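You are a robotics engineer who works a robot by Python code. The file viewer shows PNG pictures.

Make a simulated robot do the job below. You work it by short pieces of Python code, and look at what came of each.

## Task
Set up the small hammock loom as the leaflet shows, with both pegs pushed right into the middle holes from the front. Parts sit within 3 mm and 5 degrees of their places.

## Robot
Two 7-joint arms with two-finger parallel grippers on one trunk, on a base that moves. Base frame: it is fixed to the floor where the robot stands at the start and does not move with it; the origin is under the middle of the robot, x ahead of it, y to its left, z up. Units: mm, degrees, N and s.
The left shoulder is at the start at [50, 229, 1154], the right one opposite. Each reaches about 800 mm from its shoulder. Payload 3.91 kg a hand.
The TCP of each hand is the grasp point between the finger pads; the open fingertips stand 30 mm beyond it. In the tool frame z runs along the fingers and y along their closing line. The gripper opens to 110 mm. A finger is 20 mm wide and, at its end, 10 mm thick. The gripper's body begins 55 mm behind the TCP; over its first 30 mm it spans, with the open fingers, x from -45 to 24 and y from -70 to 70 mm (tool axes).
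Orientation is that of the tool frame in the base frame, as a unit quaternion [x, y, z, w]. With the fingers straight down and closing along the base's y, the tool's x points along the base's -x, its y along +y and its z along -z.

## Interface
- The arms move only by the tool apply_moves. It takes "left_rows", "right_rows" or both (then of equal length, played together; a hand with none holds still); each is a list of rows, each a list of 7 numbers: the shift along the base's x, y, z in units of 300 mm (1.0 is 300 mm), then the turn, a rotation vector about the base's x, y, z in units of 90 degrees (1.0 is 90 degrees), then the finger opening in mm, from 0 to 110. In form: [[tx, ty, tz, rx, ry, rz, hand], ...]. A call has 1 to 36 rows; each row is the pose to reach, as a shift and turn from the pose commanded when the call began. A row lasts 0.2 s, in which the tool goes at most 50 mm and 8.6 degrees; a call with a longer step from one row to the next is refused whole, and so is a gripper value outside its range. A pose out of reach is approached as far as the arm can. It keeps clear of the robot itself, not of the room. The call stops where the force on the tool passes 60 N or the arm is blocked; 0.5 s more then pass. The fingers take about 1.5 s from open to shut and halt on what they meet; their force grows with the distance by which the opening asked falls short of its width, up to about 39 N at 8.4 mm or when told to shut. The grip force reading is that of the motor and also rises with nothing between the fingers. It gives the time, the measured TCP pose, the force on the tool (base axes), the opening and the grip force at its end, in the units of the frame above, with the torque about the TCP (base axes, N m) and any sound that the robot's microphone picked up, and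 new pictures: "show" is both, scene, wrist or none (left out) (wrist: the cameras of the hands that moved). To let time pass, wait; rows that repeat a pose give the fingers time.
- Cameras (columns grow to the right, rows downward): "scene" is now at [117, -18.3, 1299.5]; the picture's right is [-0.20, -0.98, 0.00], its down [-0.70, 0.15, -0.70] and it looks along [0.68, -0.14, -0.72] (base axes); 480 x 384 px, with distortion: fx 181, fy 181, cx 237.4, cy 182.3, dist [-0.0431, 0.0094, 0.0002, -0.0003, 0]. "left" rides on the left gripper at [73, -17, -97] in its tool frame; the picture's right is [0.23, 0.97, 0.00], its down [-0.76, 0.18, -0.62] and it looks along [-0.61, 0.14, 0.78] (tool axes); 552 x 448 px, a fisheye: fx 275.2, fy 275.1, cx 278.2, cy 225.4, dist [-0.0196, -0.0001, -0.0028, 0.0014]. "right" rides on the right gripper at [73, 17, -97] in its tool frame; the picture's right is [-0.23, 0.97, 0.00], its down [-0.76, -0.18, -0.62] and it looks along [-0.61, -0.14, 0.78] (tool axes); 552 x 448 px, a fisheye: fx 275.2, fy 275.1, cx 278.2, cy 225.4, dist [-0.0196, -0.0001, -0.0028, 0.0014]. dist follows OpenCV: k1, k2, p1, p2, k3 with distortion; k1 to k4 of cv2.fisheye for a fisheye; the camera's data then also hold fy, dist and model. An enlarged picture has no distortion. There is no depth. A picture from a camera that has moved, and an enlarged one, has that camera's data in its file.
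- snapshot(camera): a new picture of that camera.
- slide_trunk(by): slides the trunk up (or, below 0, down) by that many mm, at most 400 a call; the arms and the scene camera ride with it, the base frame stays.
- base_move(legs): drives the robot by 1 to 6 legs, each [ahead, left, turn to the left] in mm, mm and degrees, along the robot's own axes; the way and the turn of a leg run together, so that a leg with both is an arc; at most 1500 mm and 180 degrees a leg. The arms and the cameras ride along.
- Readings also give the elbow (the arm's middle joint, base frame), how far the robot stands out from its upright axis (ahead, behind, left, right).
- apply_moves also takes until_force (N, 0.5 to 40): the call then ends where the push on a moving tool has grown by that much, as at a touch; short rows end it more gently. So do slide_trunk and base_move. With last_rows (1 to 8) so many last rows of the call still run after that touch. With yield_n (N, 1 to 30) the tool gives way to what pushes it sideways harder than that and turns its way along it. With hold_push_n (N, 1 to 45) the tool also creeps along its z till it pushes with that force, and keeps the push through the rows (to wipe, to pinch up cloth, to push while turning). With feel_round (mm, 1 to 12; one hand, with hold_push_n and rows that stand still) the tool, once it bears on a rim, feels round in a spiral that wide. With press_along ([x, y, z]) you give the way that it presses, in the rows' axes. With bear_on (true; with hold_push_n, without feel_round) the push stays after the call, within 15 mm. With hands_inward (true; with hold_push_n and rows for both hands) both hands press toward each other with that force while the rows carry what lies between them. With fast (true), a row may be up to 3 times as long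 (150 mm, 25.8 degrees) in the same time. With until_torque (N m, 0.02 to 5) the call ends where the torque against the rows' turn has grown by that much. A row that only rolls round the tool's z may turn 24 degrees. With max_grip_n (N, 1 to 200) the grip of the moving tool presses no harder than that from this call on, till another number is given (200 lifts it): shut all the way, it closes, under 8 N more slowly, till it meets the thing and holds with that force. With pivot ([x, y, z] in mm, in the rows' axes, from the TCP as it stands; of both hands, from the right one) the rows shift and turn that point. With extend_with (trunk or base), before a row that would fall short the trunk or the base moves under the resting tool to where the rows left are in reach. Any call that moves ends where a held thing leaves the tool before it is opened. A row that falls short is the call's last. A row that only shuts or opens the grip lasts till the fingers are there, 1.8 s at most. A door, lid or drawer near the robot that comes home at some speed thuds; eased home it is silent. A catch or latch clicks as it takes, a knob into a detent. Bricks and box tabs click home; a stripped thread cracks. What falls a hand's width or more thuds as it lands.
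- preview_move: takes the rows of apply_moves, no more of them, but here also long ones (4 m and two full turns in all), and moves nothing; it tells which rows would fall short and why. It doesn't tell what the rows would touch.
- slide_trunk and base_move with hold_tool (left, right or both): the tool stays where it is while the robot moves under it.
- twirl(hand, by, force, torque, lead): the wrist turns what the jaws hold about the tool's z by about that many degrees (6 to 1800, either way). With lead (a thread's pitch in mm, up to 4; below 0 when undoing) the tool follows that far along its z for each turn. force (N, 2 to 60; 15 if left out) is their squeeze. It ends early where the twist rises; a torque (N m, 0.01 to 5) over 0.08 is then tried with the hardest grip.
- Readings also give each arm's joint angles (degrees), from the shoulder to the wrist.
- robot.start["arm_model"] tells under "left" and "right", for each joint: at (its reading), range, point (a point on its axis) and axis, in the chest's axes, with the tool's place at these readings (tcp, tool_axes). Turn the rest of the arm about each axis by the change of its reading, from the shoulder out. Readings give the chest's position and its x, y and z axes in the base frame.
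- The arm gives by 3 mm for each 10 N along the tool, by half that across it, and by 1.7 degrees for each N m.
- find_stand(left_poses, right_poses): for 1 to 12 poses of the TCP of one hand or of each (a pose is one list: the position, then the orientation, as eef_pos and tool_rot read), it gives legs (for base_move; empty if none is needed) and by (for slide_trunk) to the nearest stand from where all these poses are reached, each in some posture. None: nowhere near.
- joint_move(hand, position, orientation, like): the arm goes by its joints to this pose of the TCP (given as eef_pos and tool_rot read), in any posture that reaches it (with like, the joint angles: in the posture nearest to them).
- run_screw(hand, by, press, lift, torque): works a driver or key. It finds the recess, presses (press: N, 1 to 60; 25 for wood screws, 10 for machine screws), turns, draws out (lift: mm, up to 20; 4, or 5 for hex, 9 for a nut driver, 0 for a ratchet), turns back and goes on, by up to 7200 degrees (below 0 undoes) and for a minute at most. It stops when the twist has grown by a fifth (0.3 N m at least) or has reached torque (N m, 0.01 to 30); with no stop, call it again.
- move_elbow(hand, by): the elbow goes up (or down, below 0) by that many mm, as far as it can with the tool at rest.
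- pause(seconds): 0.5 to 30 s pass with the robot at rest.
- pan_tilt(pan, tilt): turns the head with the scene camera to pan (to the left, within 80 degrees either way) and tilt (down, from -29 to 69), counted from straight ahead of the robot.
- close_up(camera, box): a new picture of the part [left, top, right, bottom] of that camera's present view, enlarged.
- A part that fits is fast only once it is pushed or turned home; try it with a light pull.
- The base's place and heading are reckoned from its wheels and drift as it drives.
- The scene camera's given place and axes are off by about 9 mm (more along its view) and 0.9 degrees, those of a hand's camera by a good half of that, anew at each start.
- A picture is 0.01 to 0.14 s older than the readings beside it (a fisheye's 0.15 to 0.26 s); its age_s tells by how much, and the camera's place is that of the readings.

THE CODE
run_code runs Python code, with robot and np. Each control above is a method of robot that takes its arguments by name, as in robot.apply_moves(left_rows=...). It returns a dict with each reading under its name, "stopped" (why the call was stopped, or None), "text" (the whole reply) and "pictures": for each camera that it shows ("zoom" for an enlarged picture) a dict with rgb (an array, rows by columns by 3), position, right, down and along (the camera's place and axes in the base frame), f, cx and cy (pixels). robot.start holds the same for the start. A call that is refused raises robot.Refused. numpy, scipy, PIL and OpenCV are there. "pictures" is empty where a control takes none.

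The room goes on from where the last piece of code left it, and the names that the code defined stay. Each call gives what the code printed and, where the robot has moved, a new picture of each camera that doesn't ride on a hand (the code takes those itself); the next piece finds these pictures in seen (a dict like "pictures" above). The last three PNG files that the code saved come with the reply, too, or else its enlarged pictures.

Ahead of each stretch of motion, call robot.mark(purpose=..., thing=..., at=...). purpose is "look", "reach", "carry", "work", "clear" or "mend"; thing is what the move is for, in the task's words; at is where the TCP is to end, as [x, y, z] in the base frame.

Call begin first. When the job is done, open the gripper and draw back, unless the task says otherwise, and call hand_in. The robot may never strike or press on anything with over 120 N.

Request:
begin()

```text
The code runs in /workdir/runs/start0.
time_s: 0.0
left_eef_pos: [468.0, 70.0, 1161.5]
left_tool_rot: [-0.001, 1.0, 0.0, 0.001]
left_wrist_force: [0.0, -0.9, 0.7]
left_moment: [-0.02, -0.07, -0.01]
left_width: 109.9
left_finger_force: 0.1
left_joint angles: [112.0, 20.6, -85.1, 81.2, -71.0, 105.2, -116.0]
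left_elbow: [327.4, 320.4, 1266.0]
right_eef_pos: [352.1, -222.9, 1073.9]
right_tool_rot: [0.0, 1.0, 0.0, -0.001]
right_wrist_force: [-0.3, 0.7, -0.4]
right_moment: [0.01, 0.02, -0.01]
right_width: 109.8
right_finger_force: 0.0
right_joint angles: [81.1, 53.8, -55.9, 123.7, -78.9, 115.2, -109.2]
right_elbow: [245.2, -468.6, 1134.5]
trunk travel left (down, up): [-374.0, 129.0]
robot x, y, heading: [0.1, 4.8, -0.2]
stands out: [513.0, 295.0, 383.0, 538.0]
chest position: [-0.8, 0.3, 1154.7]
chest axes: [[1.0, 0.0, 0.0], [0.0, 1.0, 0.0], [0.0, 0.0, 1.0]]
head pan, tilt: [-11.8, 45.8]
at 0 s; pictures: scene
```

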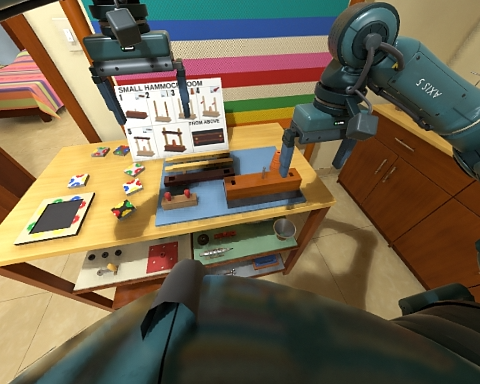

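```python
from PIL import Image
import cv2
def sv(p,name,s=1):
    im=Image.fromarray(p['rgb'] if isinstance(p,dict) else p)
    if s!=1: im=im.resize((int(im.width*s),int(im.height*s)),Image.LANCZOS)
    im.save(name)
r=robot.close_up(camera='scene',box=[105,70,235,170]); z1=r['pictures']['zoom']; sv(z1,'a.png'); print(r['text'], z1['rgb'].shape)
r=robot.close_up(camera='scene',box=[145,130,320,235]); z2=r['pictures']['zoom']; sv(z2,'b.png')
r=robot.snapshot(camera='left'); L0=r['pictures']['left']; sv(L0,'c.png',2)
print(robot.start.keys()); print(robot.start['arm_model'])
print({k:v for k,v in L0.items() if k!='rgb'})
```

```text
3.57 times; it has an f, cx and cy of its own (384, 480, 3)
dict_keys(['stopped', 'text', 'time_s', 'left_eef_pos', 'left_tool_rot', 'left_wrist_force', 'left_moment', 'left_width', 'left_finger_force', 'left_joint angles', 'left_elbow', 'right_eef_pos', 'right_tool_rot', 'right_wrist_force', 'right_moment', 'right_width', 'right_finger_force', 'right_joint angles', 'right_elbow', 'trunk travel left (down, up)', 'robot x, y, heading', 'stands out', 'chest position', 'chest axes', 'head pan, tilt', 'pictures', 'arm_model'])
{'left': {'at': [112.04, 20.61, -85.07, 81.15, -70.96, 105.24, -115.98], 'range': [[-66.0, 170.0], [-23.0, 147.0], [-147.0, 147.0], [2.0, 144.0], [-164.0, 164.0], [-115.0, 115.0], [-172.0, 172.0]], 'point': [[50.0, 164.6, 0.0], [50.0, 229.0, 0.0], [130.7, 261.7, 32.7], [324.8, 319.5, 113.1], [381.6, 246.1, 144.7], [467.9, 69.1, 198.3], [467.9, 69.1, 143.3]], 'axis': [[0.0, -1.0, 0.0], [-0.3753, 0.0, 0.9269], [-0.8676, -0.352, -0.3513], [0.402, -0.0805, -0.9121], [-0.4228, 0.8673, -0.2629], [0.8989, 0.4381, -0.0001], [0.0001, 0.0, 1.0]], 'slides': [False, False, False, False, False, False, False], 'tcp': [467.9, 69.1, 8.3],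 'tool_axes': [[-1.0, -0.0001, 0.0001], [-0.0001, 1.0, 0.0], [-0.0001, 0.0, -1.0]]}, 'right': {'at': [81.06, 53.8, -55.9, 123.73, -78.95, 115.16, -109.18], 'range': [[-66.0, 170.0], [-23.0, 147.0], [-147.0, 147.0], [2.0, 144.0], [-164.0, 164.0], [-115.0, 115.0], [-172.0, 172.0]], 'point': [[50.0, -164.6, 0.0], [50.0, -229.0, 0.0], [104.3, -304.0, -8.5], [245.8, -469.4, -19.4], [292.4, -395.3, 24.9], [353.1, -220.9, 111.6], [353.1, -220.9, 56.6]], 'axis': [[0.0, -1.0, 0.0], [-0.1553, 0.0, -0.9879], [0.5834, -0.807, -0.0917], [-0.3183, -0.3311, 0.8883], [0.2975, 0.8548, 0.4253], [-0.9444, 0.3287, -0.0001], [0.0001, 0.0, -1.0]], 'slides': [False, False, False, False, False, False, False], 'tcp': [353.1, -220.9, -78.4], 'tool_axes': [[-1.0, 0.0002, -0.0001], [0.0002, 1.0, 0.0], [0.0001, 0.0, -1.0]]}}
{'position': array([ 394. ,   52.9, 1260.1]), 'right': array([-0.2274,  0.9738, -0.001 ]), 'down': array([0.7623, 0.1787, 0.622 ]), 'along': array([ 0.6059,  0.1406, -0.783 ]), 'f': 275.2, 'cx': 278.2, 'cy': 225.4, 'fy': 275.1, 'dist': array([-0.0196, -0.0001, -0.0028,  0.0014]), 'model': 'fisheye', 'age_s': 0.205}
at 0 s; pictures: a.png, b.png, c.png
```

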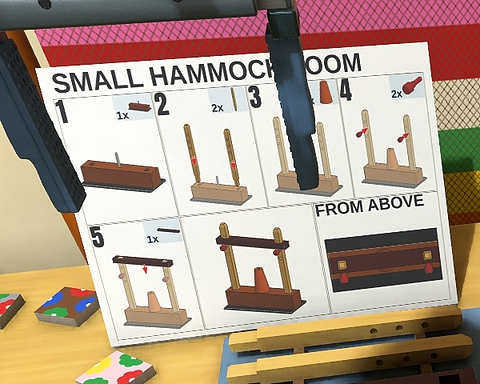

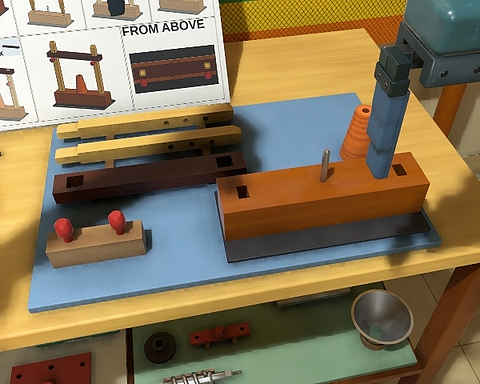

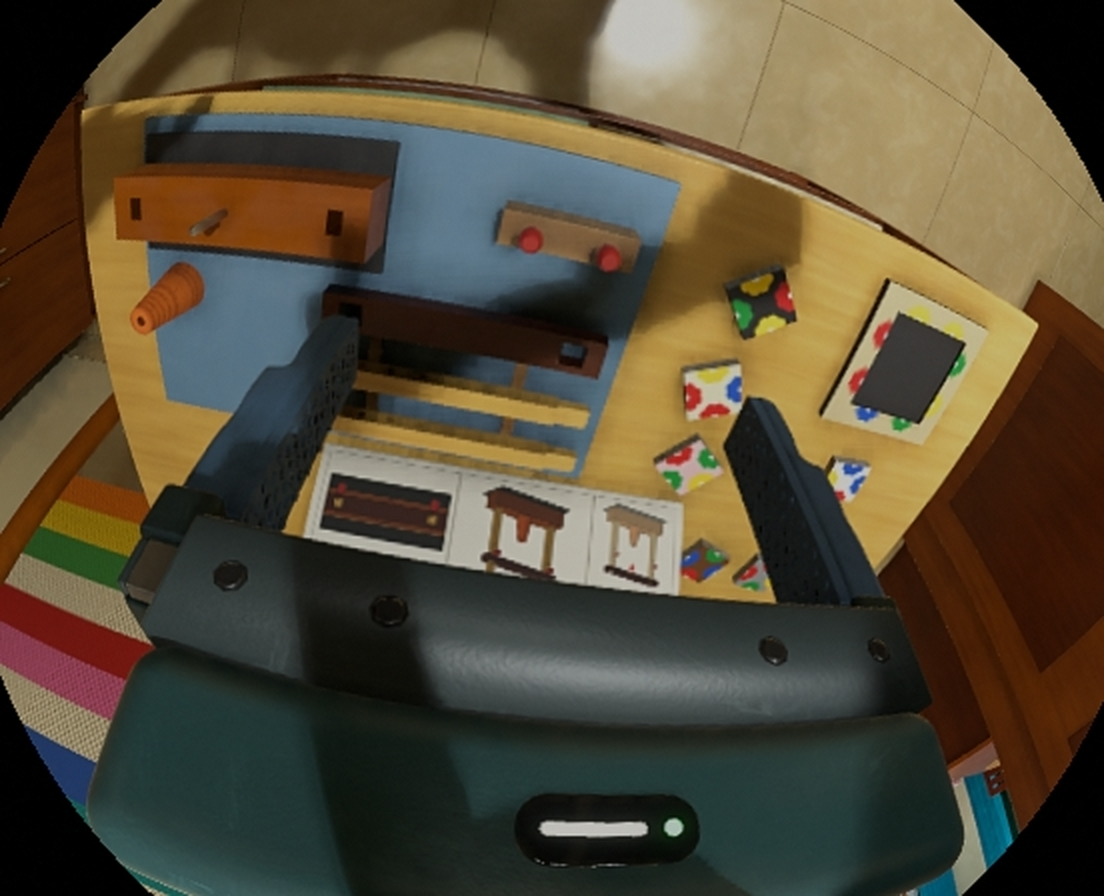

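```python
def zoom(cam,box,name=None,s=2):
    r=robot.close_up(camera=cam,box=box); p=r['pictures']['zoom']
    if name: sv(p,name,s)
    return p
zoom('scene',[112,85,172,133],'a.png'); zoom('scene',[165,80,230,130],'b.png')
r=robot.snapshot(camera='right'); R0=r['pictures']['right']; sv(R0,'c.png',2)
print({k:v for k,v in R0.items() if k!='rgb'})
```

```text
{'position': array([ 280.6, -205.9, 1173.4]), 'right': array([ 2.265e-01,  9.740e-01, -1.000e-04]), 'down': array([ 0.7619, -0.1771,  0.623 ]), 'along': array([ 0.6067, -0.1412, -0.7822]), 'f': 275.2, 'cx': 278.2, 'cy': 225.4, 'fy': 275.1, 'dist': array([-0.0196, -0.0001, -0.0028,  0.0014]), 'model': 'fisheye', 'age_s': 0.209}
at 0 s; pictures: a.png, b.png, c.png
```

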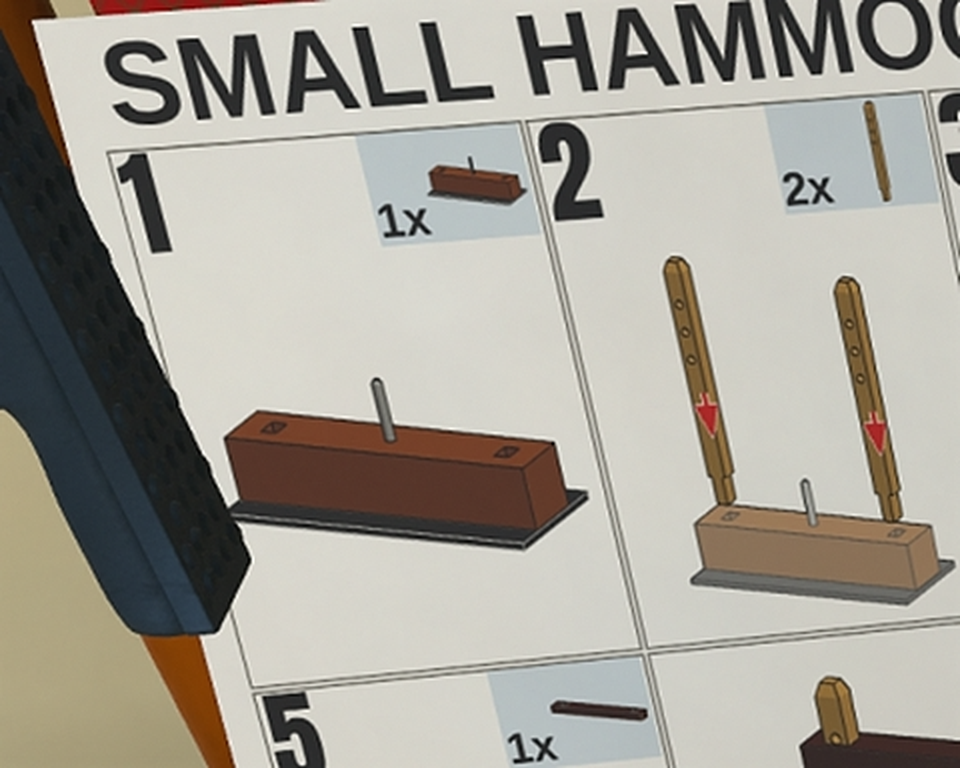

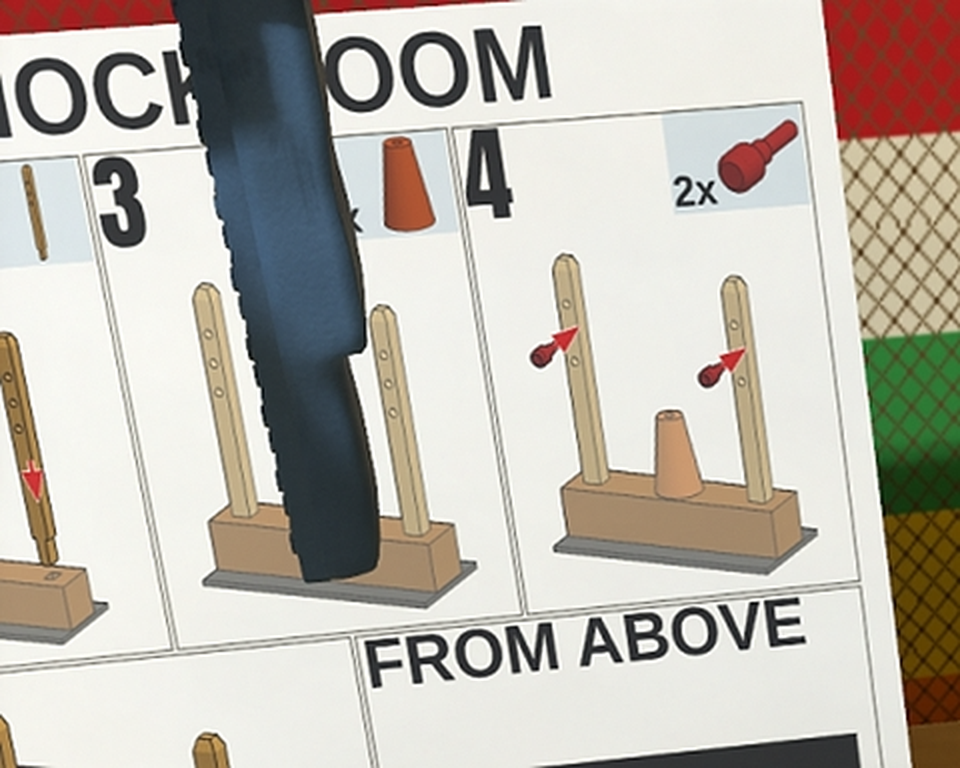

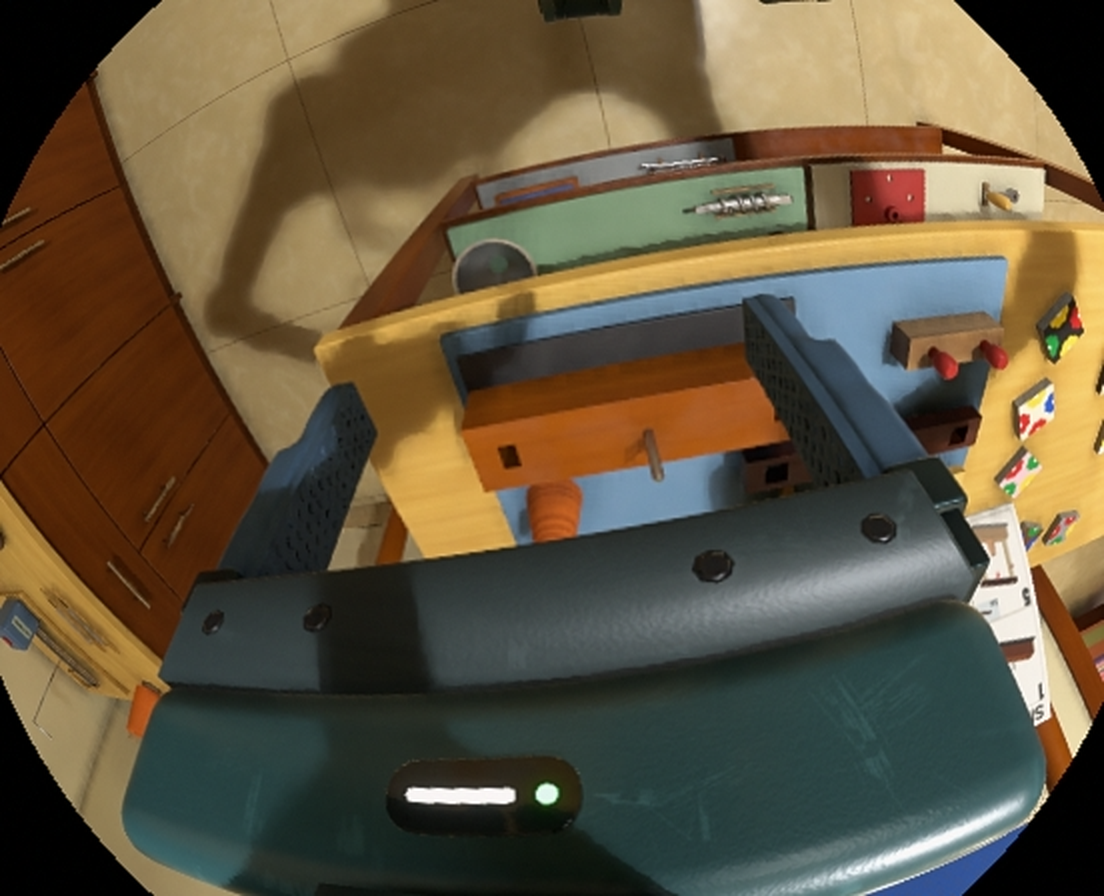

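```python
zoom('scene',[125,115,195,165],'a.png'); zoom('scene',[175,110,235,158],'b.png'); zoom('left',[140,200,350,310],'c.png')
```

```text
at 0 s; pictures: a.png, b.png, c.png
```

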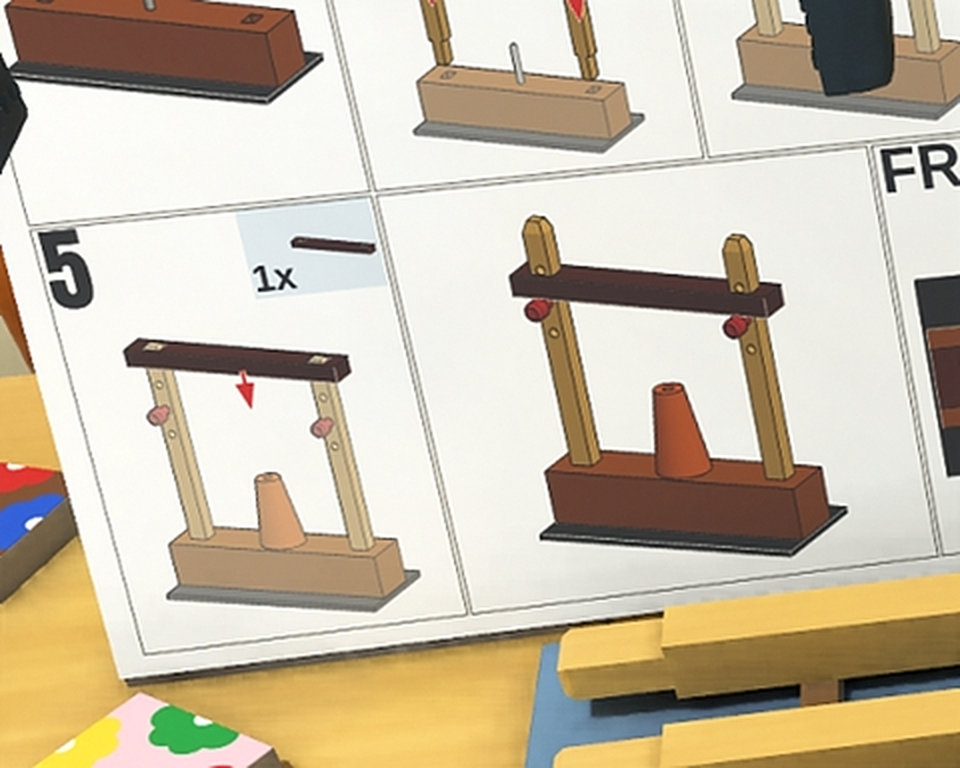

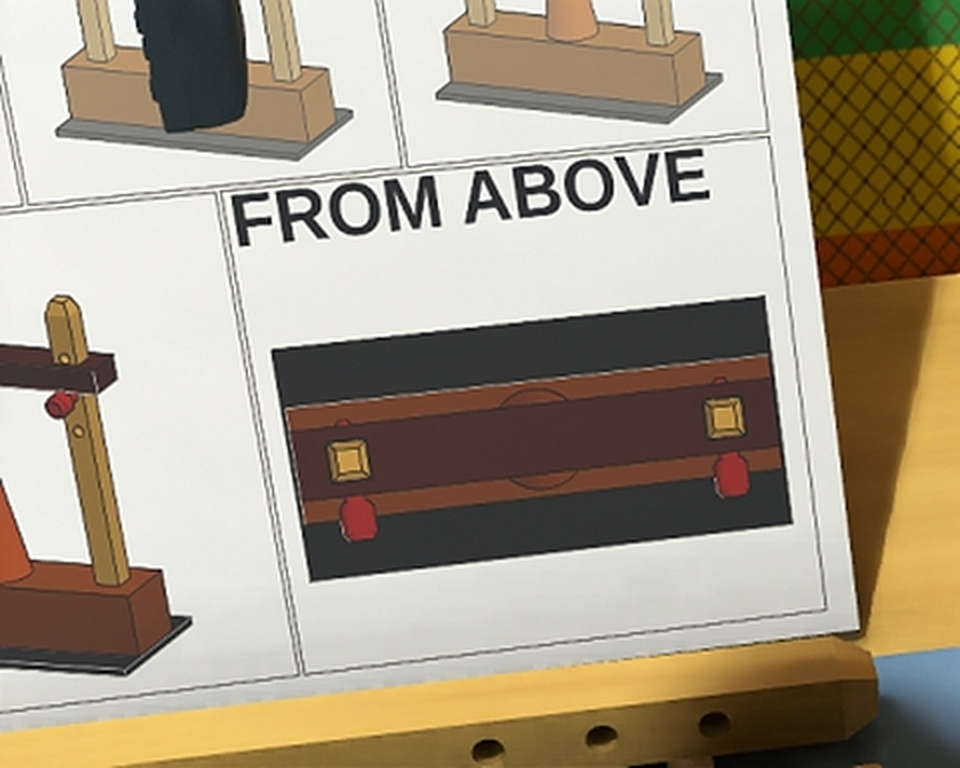

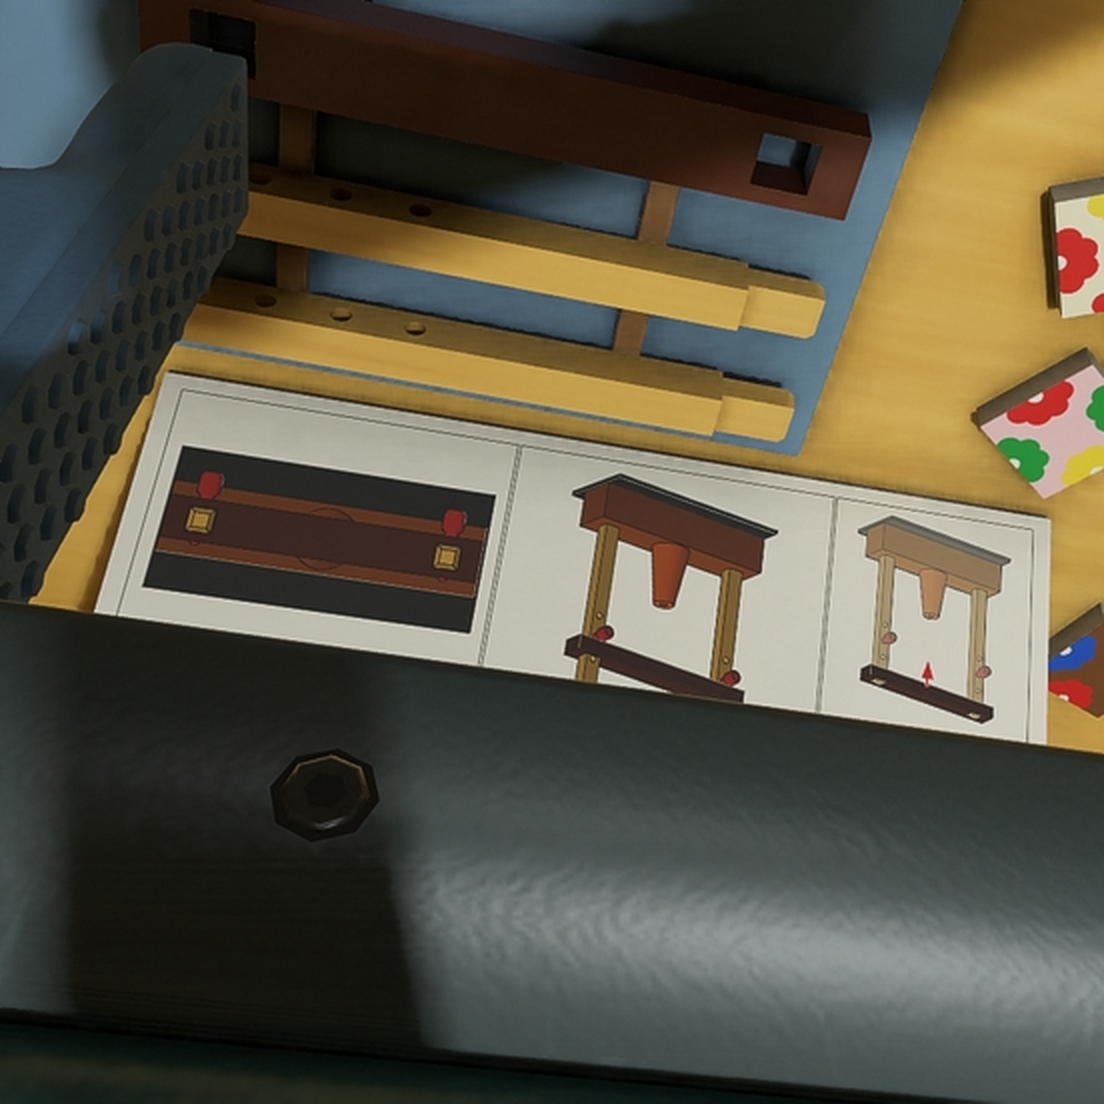

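```python
Z={}
Z['s_base1']=zoom('scene',[215,160,275,215],'a.png'); Z['s_base2']=zoom('scene',[255,145,315,205],'b.png'); Z['l_base']=zoom('left',[45,50,210,180],'c.png')
for k in Z: print(k,{a:b for a,b in Z[k].items() if a!='rgb'},Z[k]['rgb'].shape)
```

```text
s_base1 {'position': array([ 117. ,  -18.3, 1299.5]), 'right': array([-0.204, -0.979,  0.   ]), 'down': array([-0.7015,  0.1462, -0.6976]), 'along': array([ 0.6829, -0.1423, -0.7165]), 'f': 1260.0, 'cx': 186.7, 'cy': 155.5, 'age_s': 0.041} (384, 480, 3)
s_base2 {'position': array([ 117. ,  -18.3, 1299.5]), 'right': array([-0.204, -0.979,  0.   ]), 'down': array([-0.7015,  0.1462, -0.6976]), 'along': array([ 0.6829, -0.1423, -0.7165]), 'f': 1146.6, 'cx': -64.3, 'cy': 238.9, 'age_s': 0.041} (384, 480, 3)
l_base {'position': array([ 394. ,   52.9, 1260.1]), 'right': array([-0.2274,  0.9738, -0.001 ]), 'down': array([0.7623, 0.1787, 0.622 ]), 'along': array([ 0.6059,  0.1406, -0.783 ]), 'f': 435.4, 'cx': 663.3, 'cy': 562.6, 'age_s': 0.205} (552, 552, 3)
at 0 s; pictures: a.png, b.png, c.png
```

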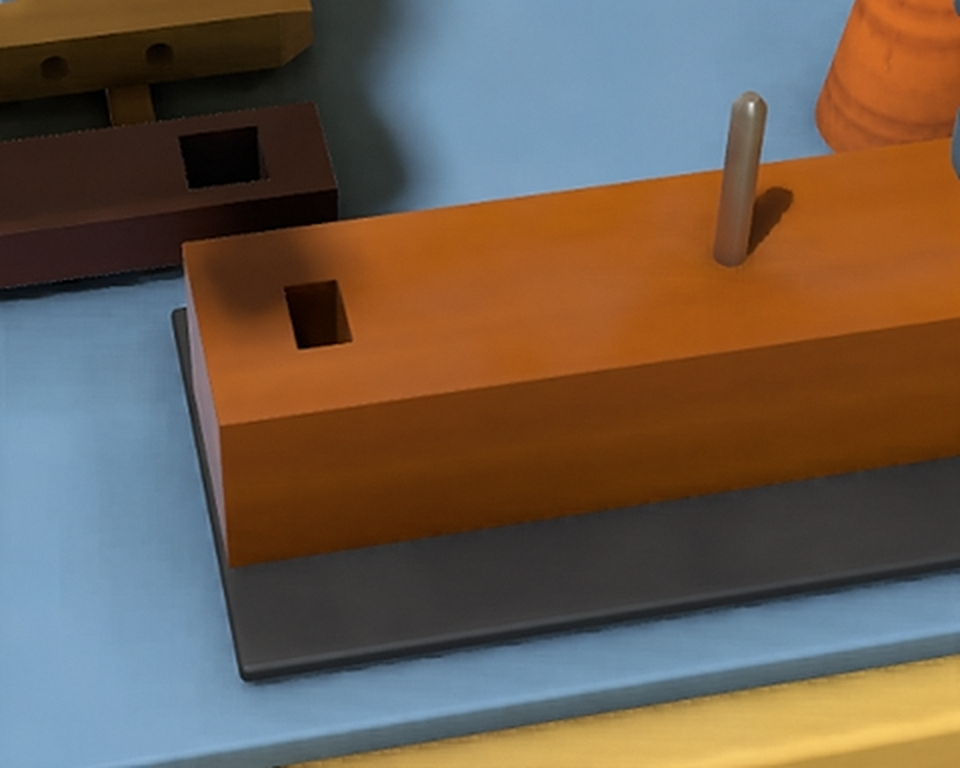

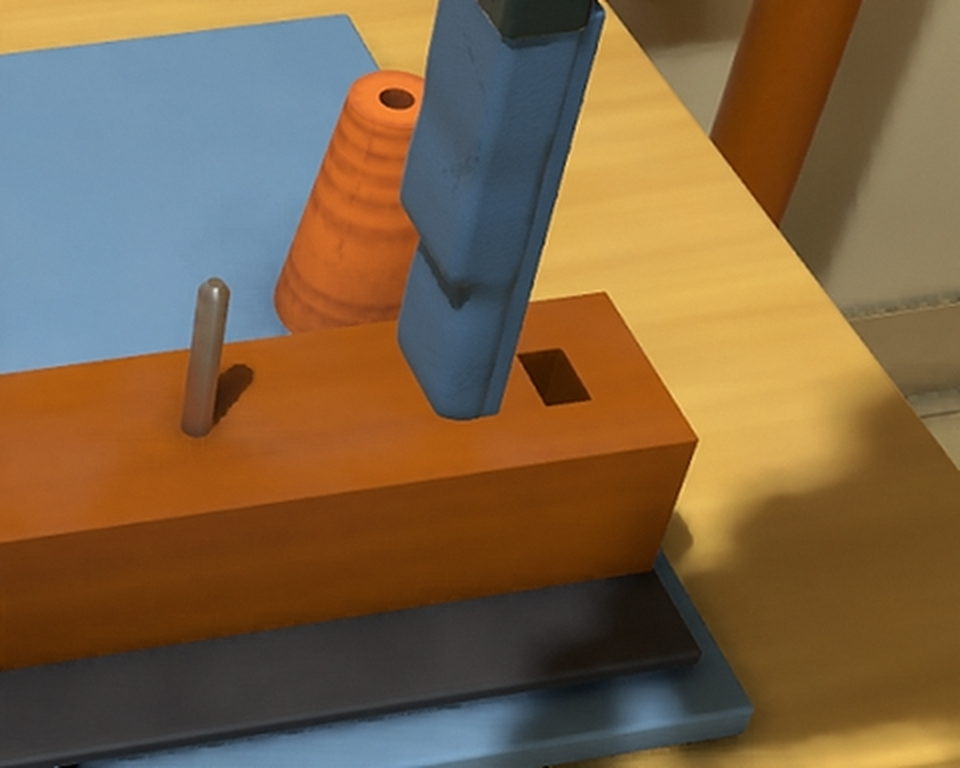

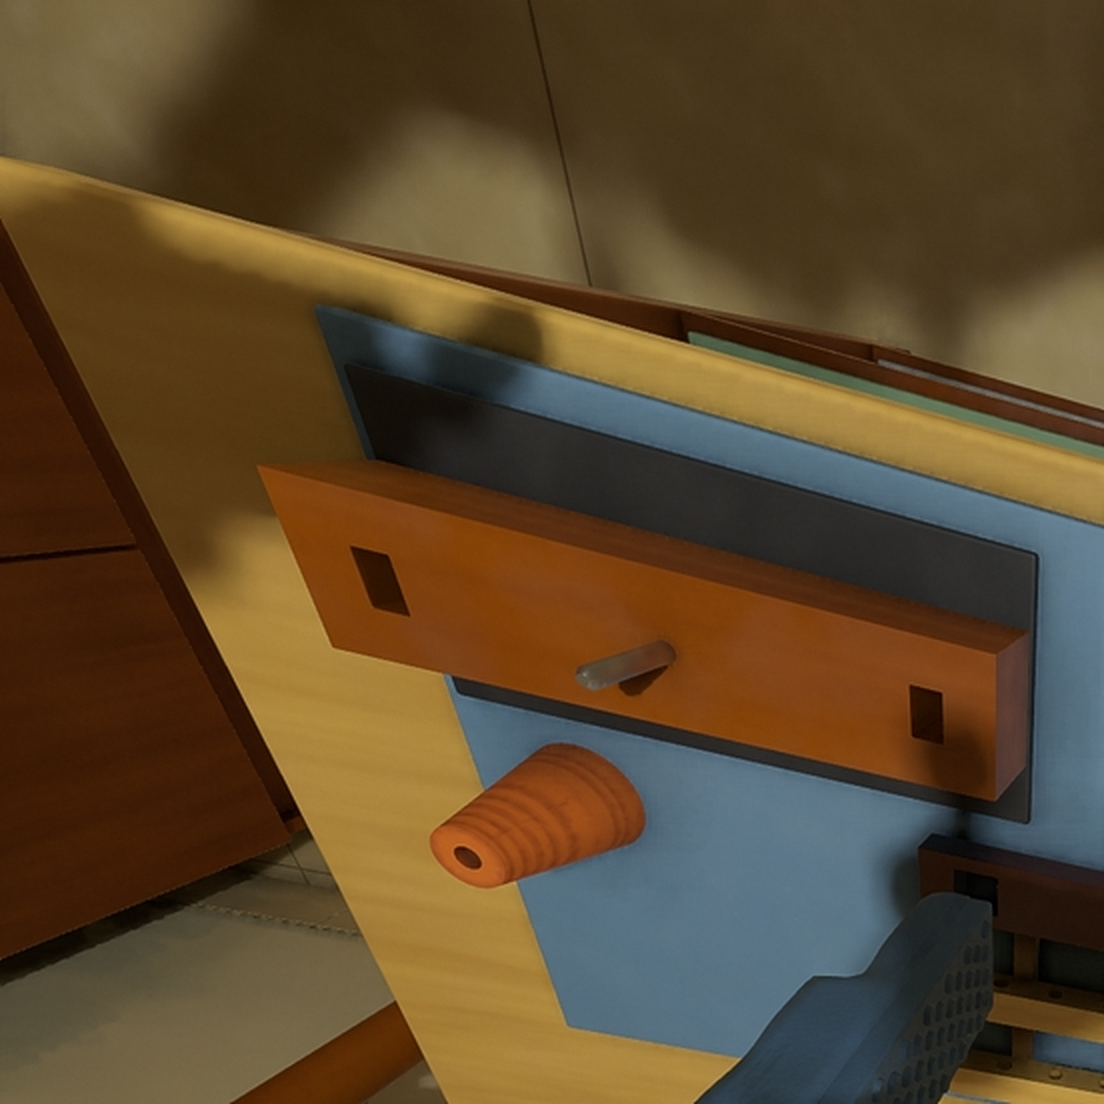

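```python
Z['s_posts']=zoom('scene',[158,143,240,195],'a.png'); Z['s_pegs']=zoom('scene',[155,178,205,215],'b.png'); Z['l_pegs']=zoom('left',[240,85,330,150],'c.png')
```

```text
at 0 s; pictures: a.png, b.png, c.png
```

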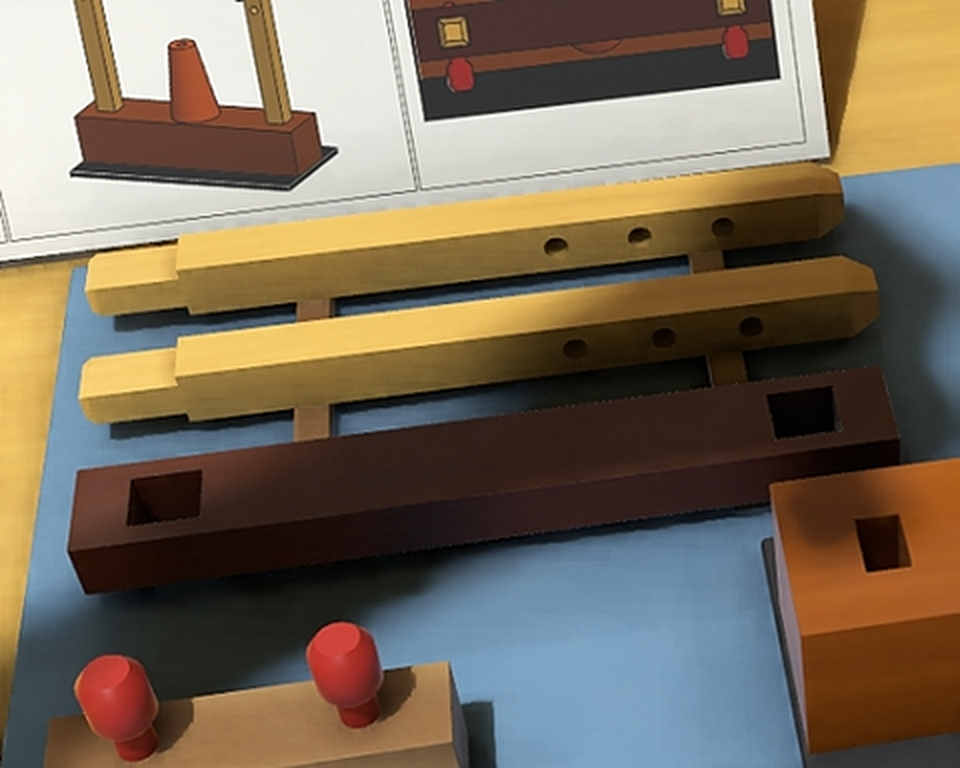

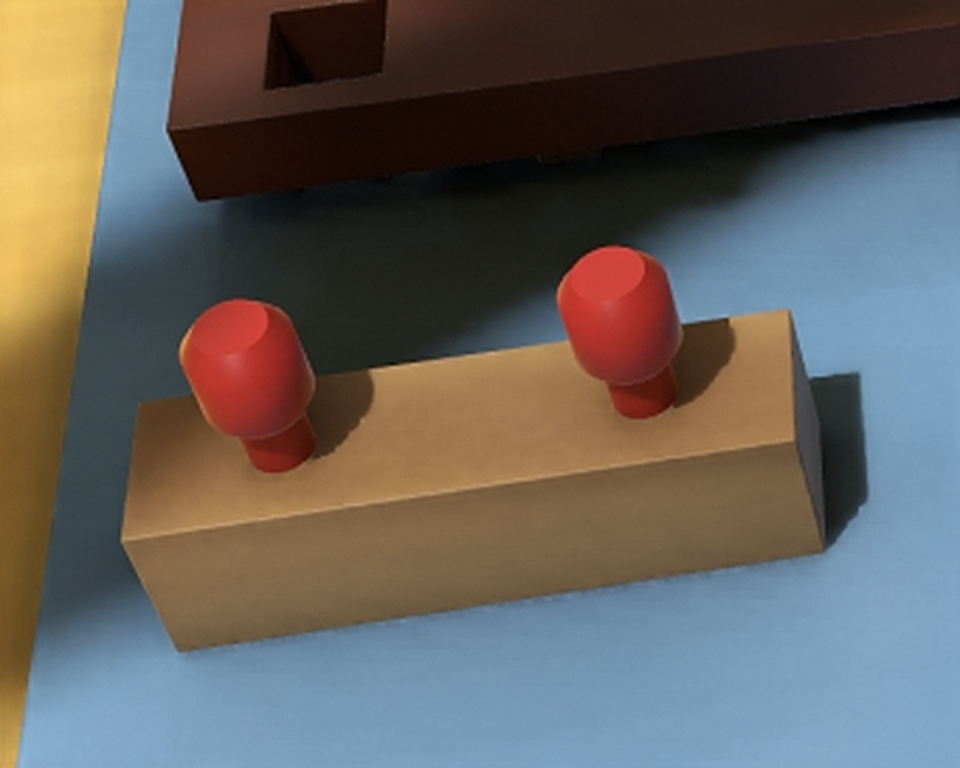

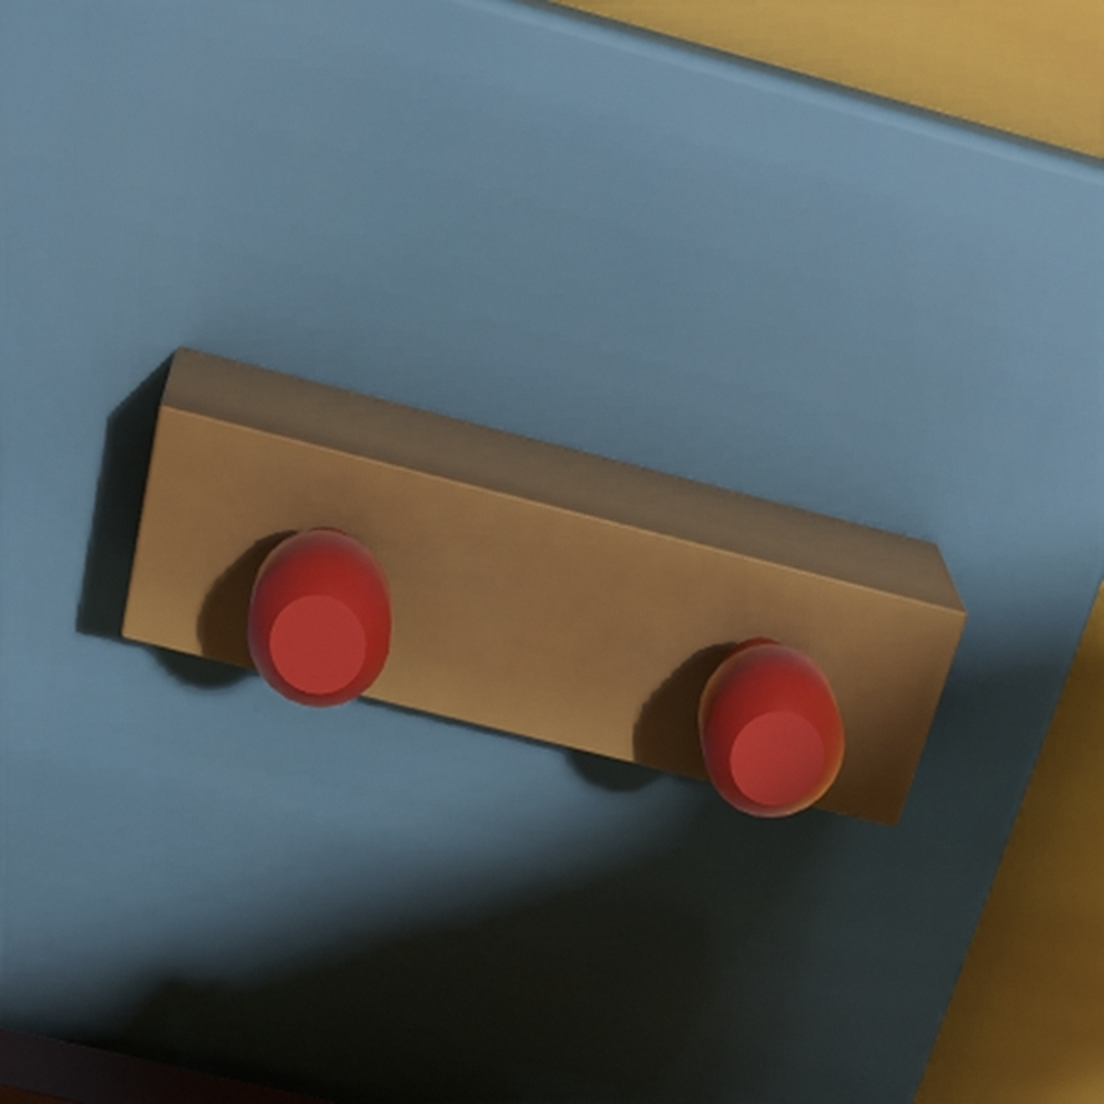

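```python
Z['r_base']=zoom('right',[215,140,400,280],'a.png'); Z['r_pegs']=zoom('right',[430,135,520,240],'b.png'); Z['l_posts']=zoom('left',[150,130,320,250],'c.png')
```

```text
at 0 s; pictures: a.png, b.png, c.png
```

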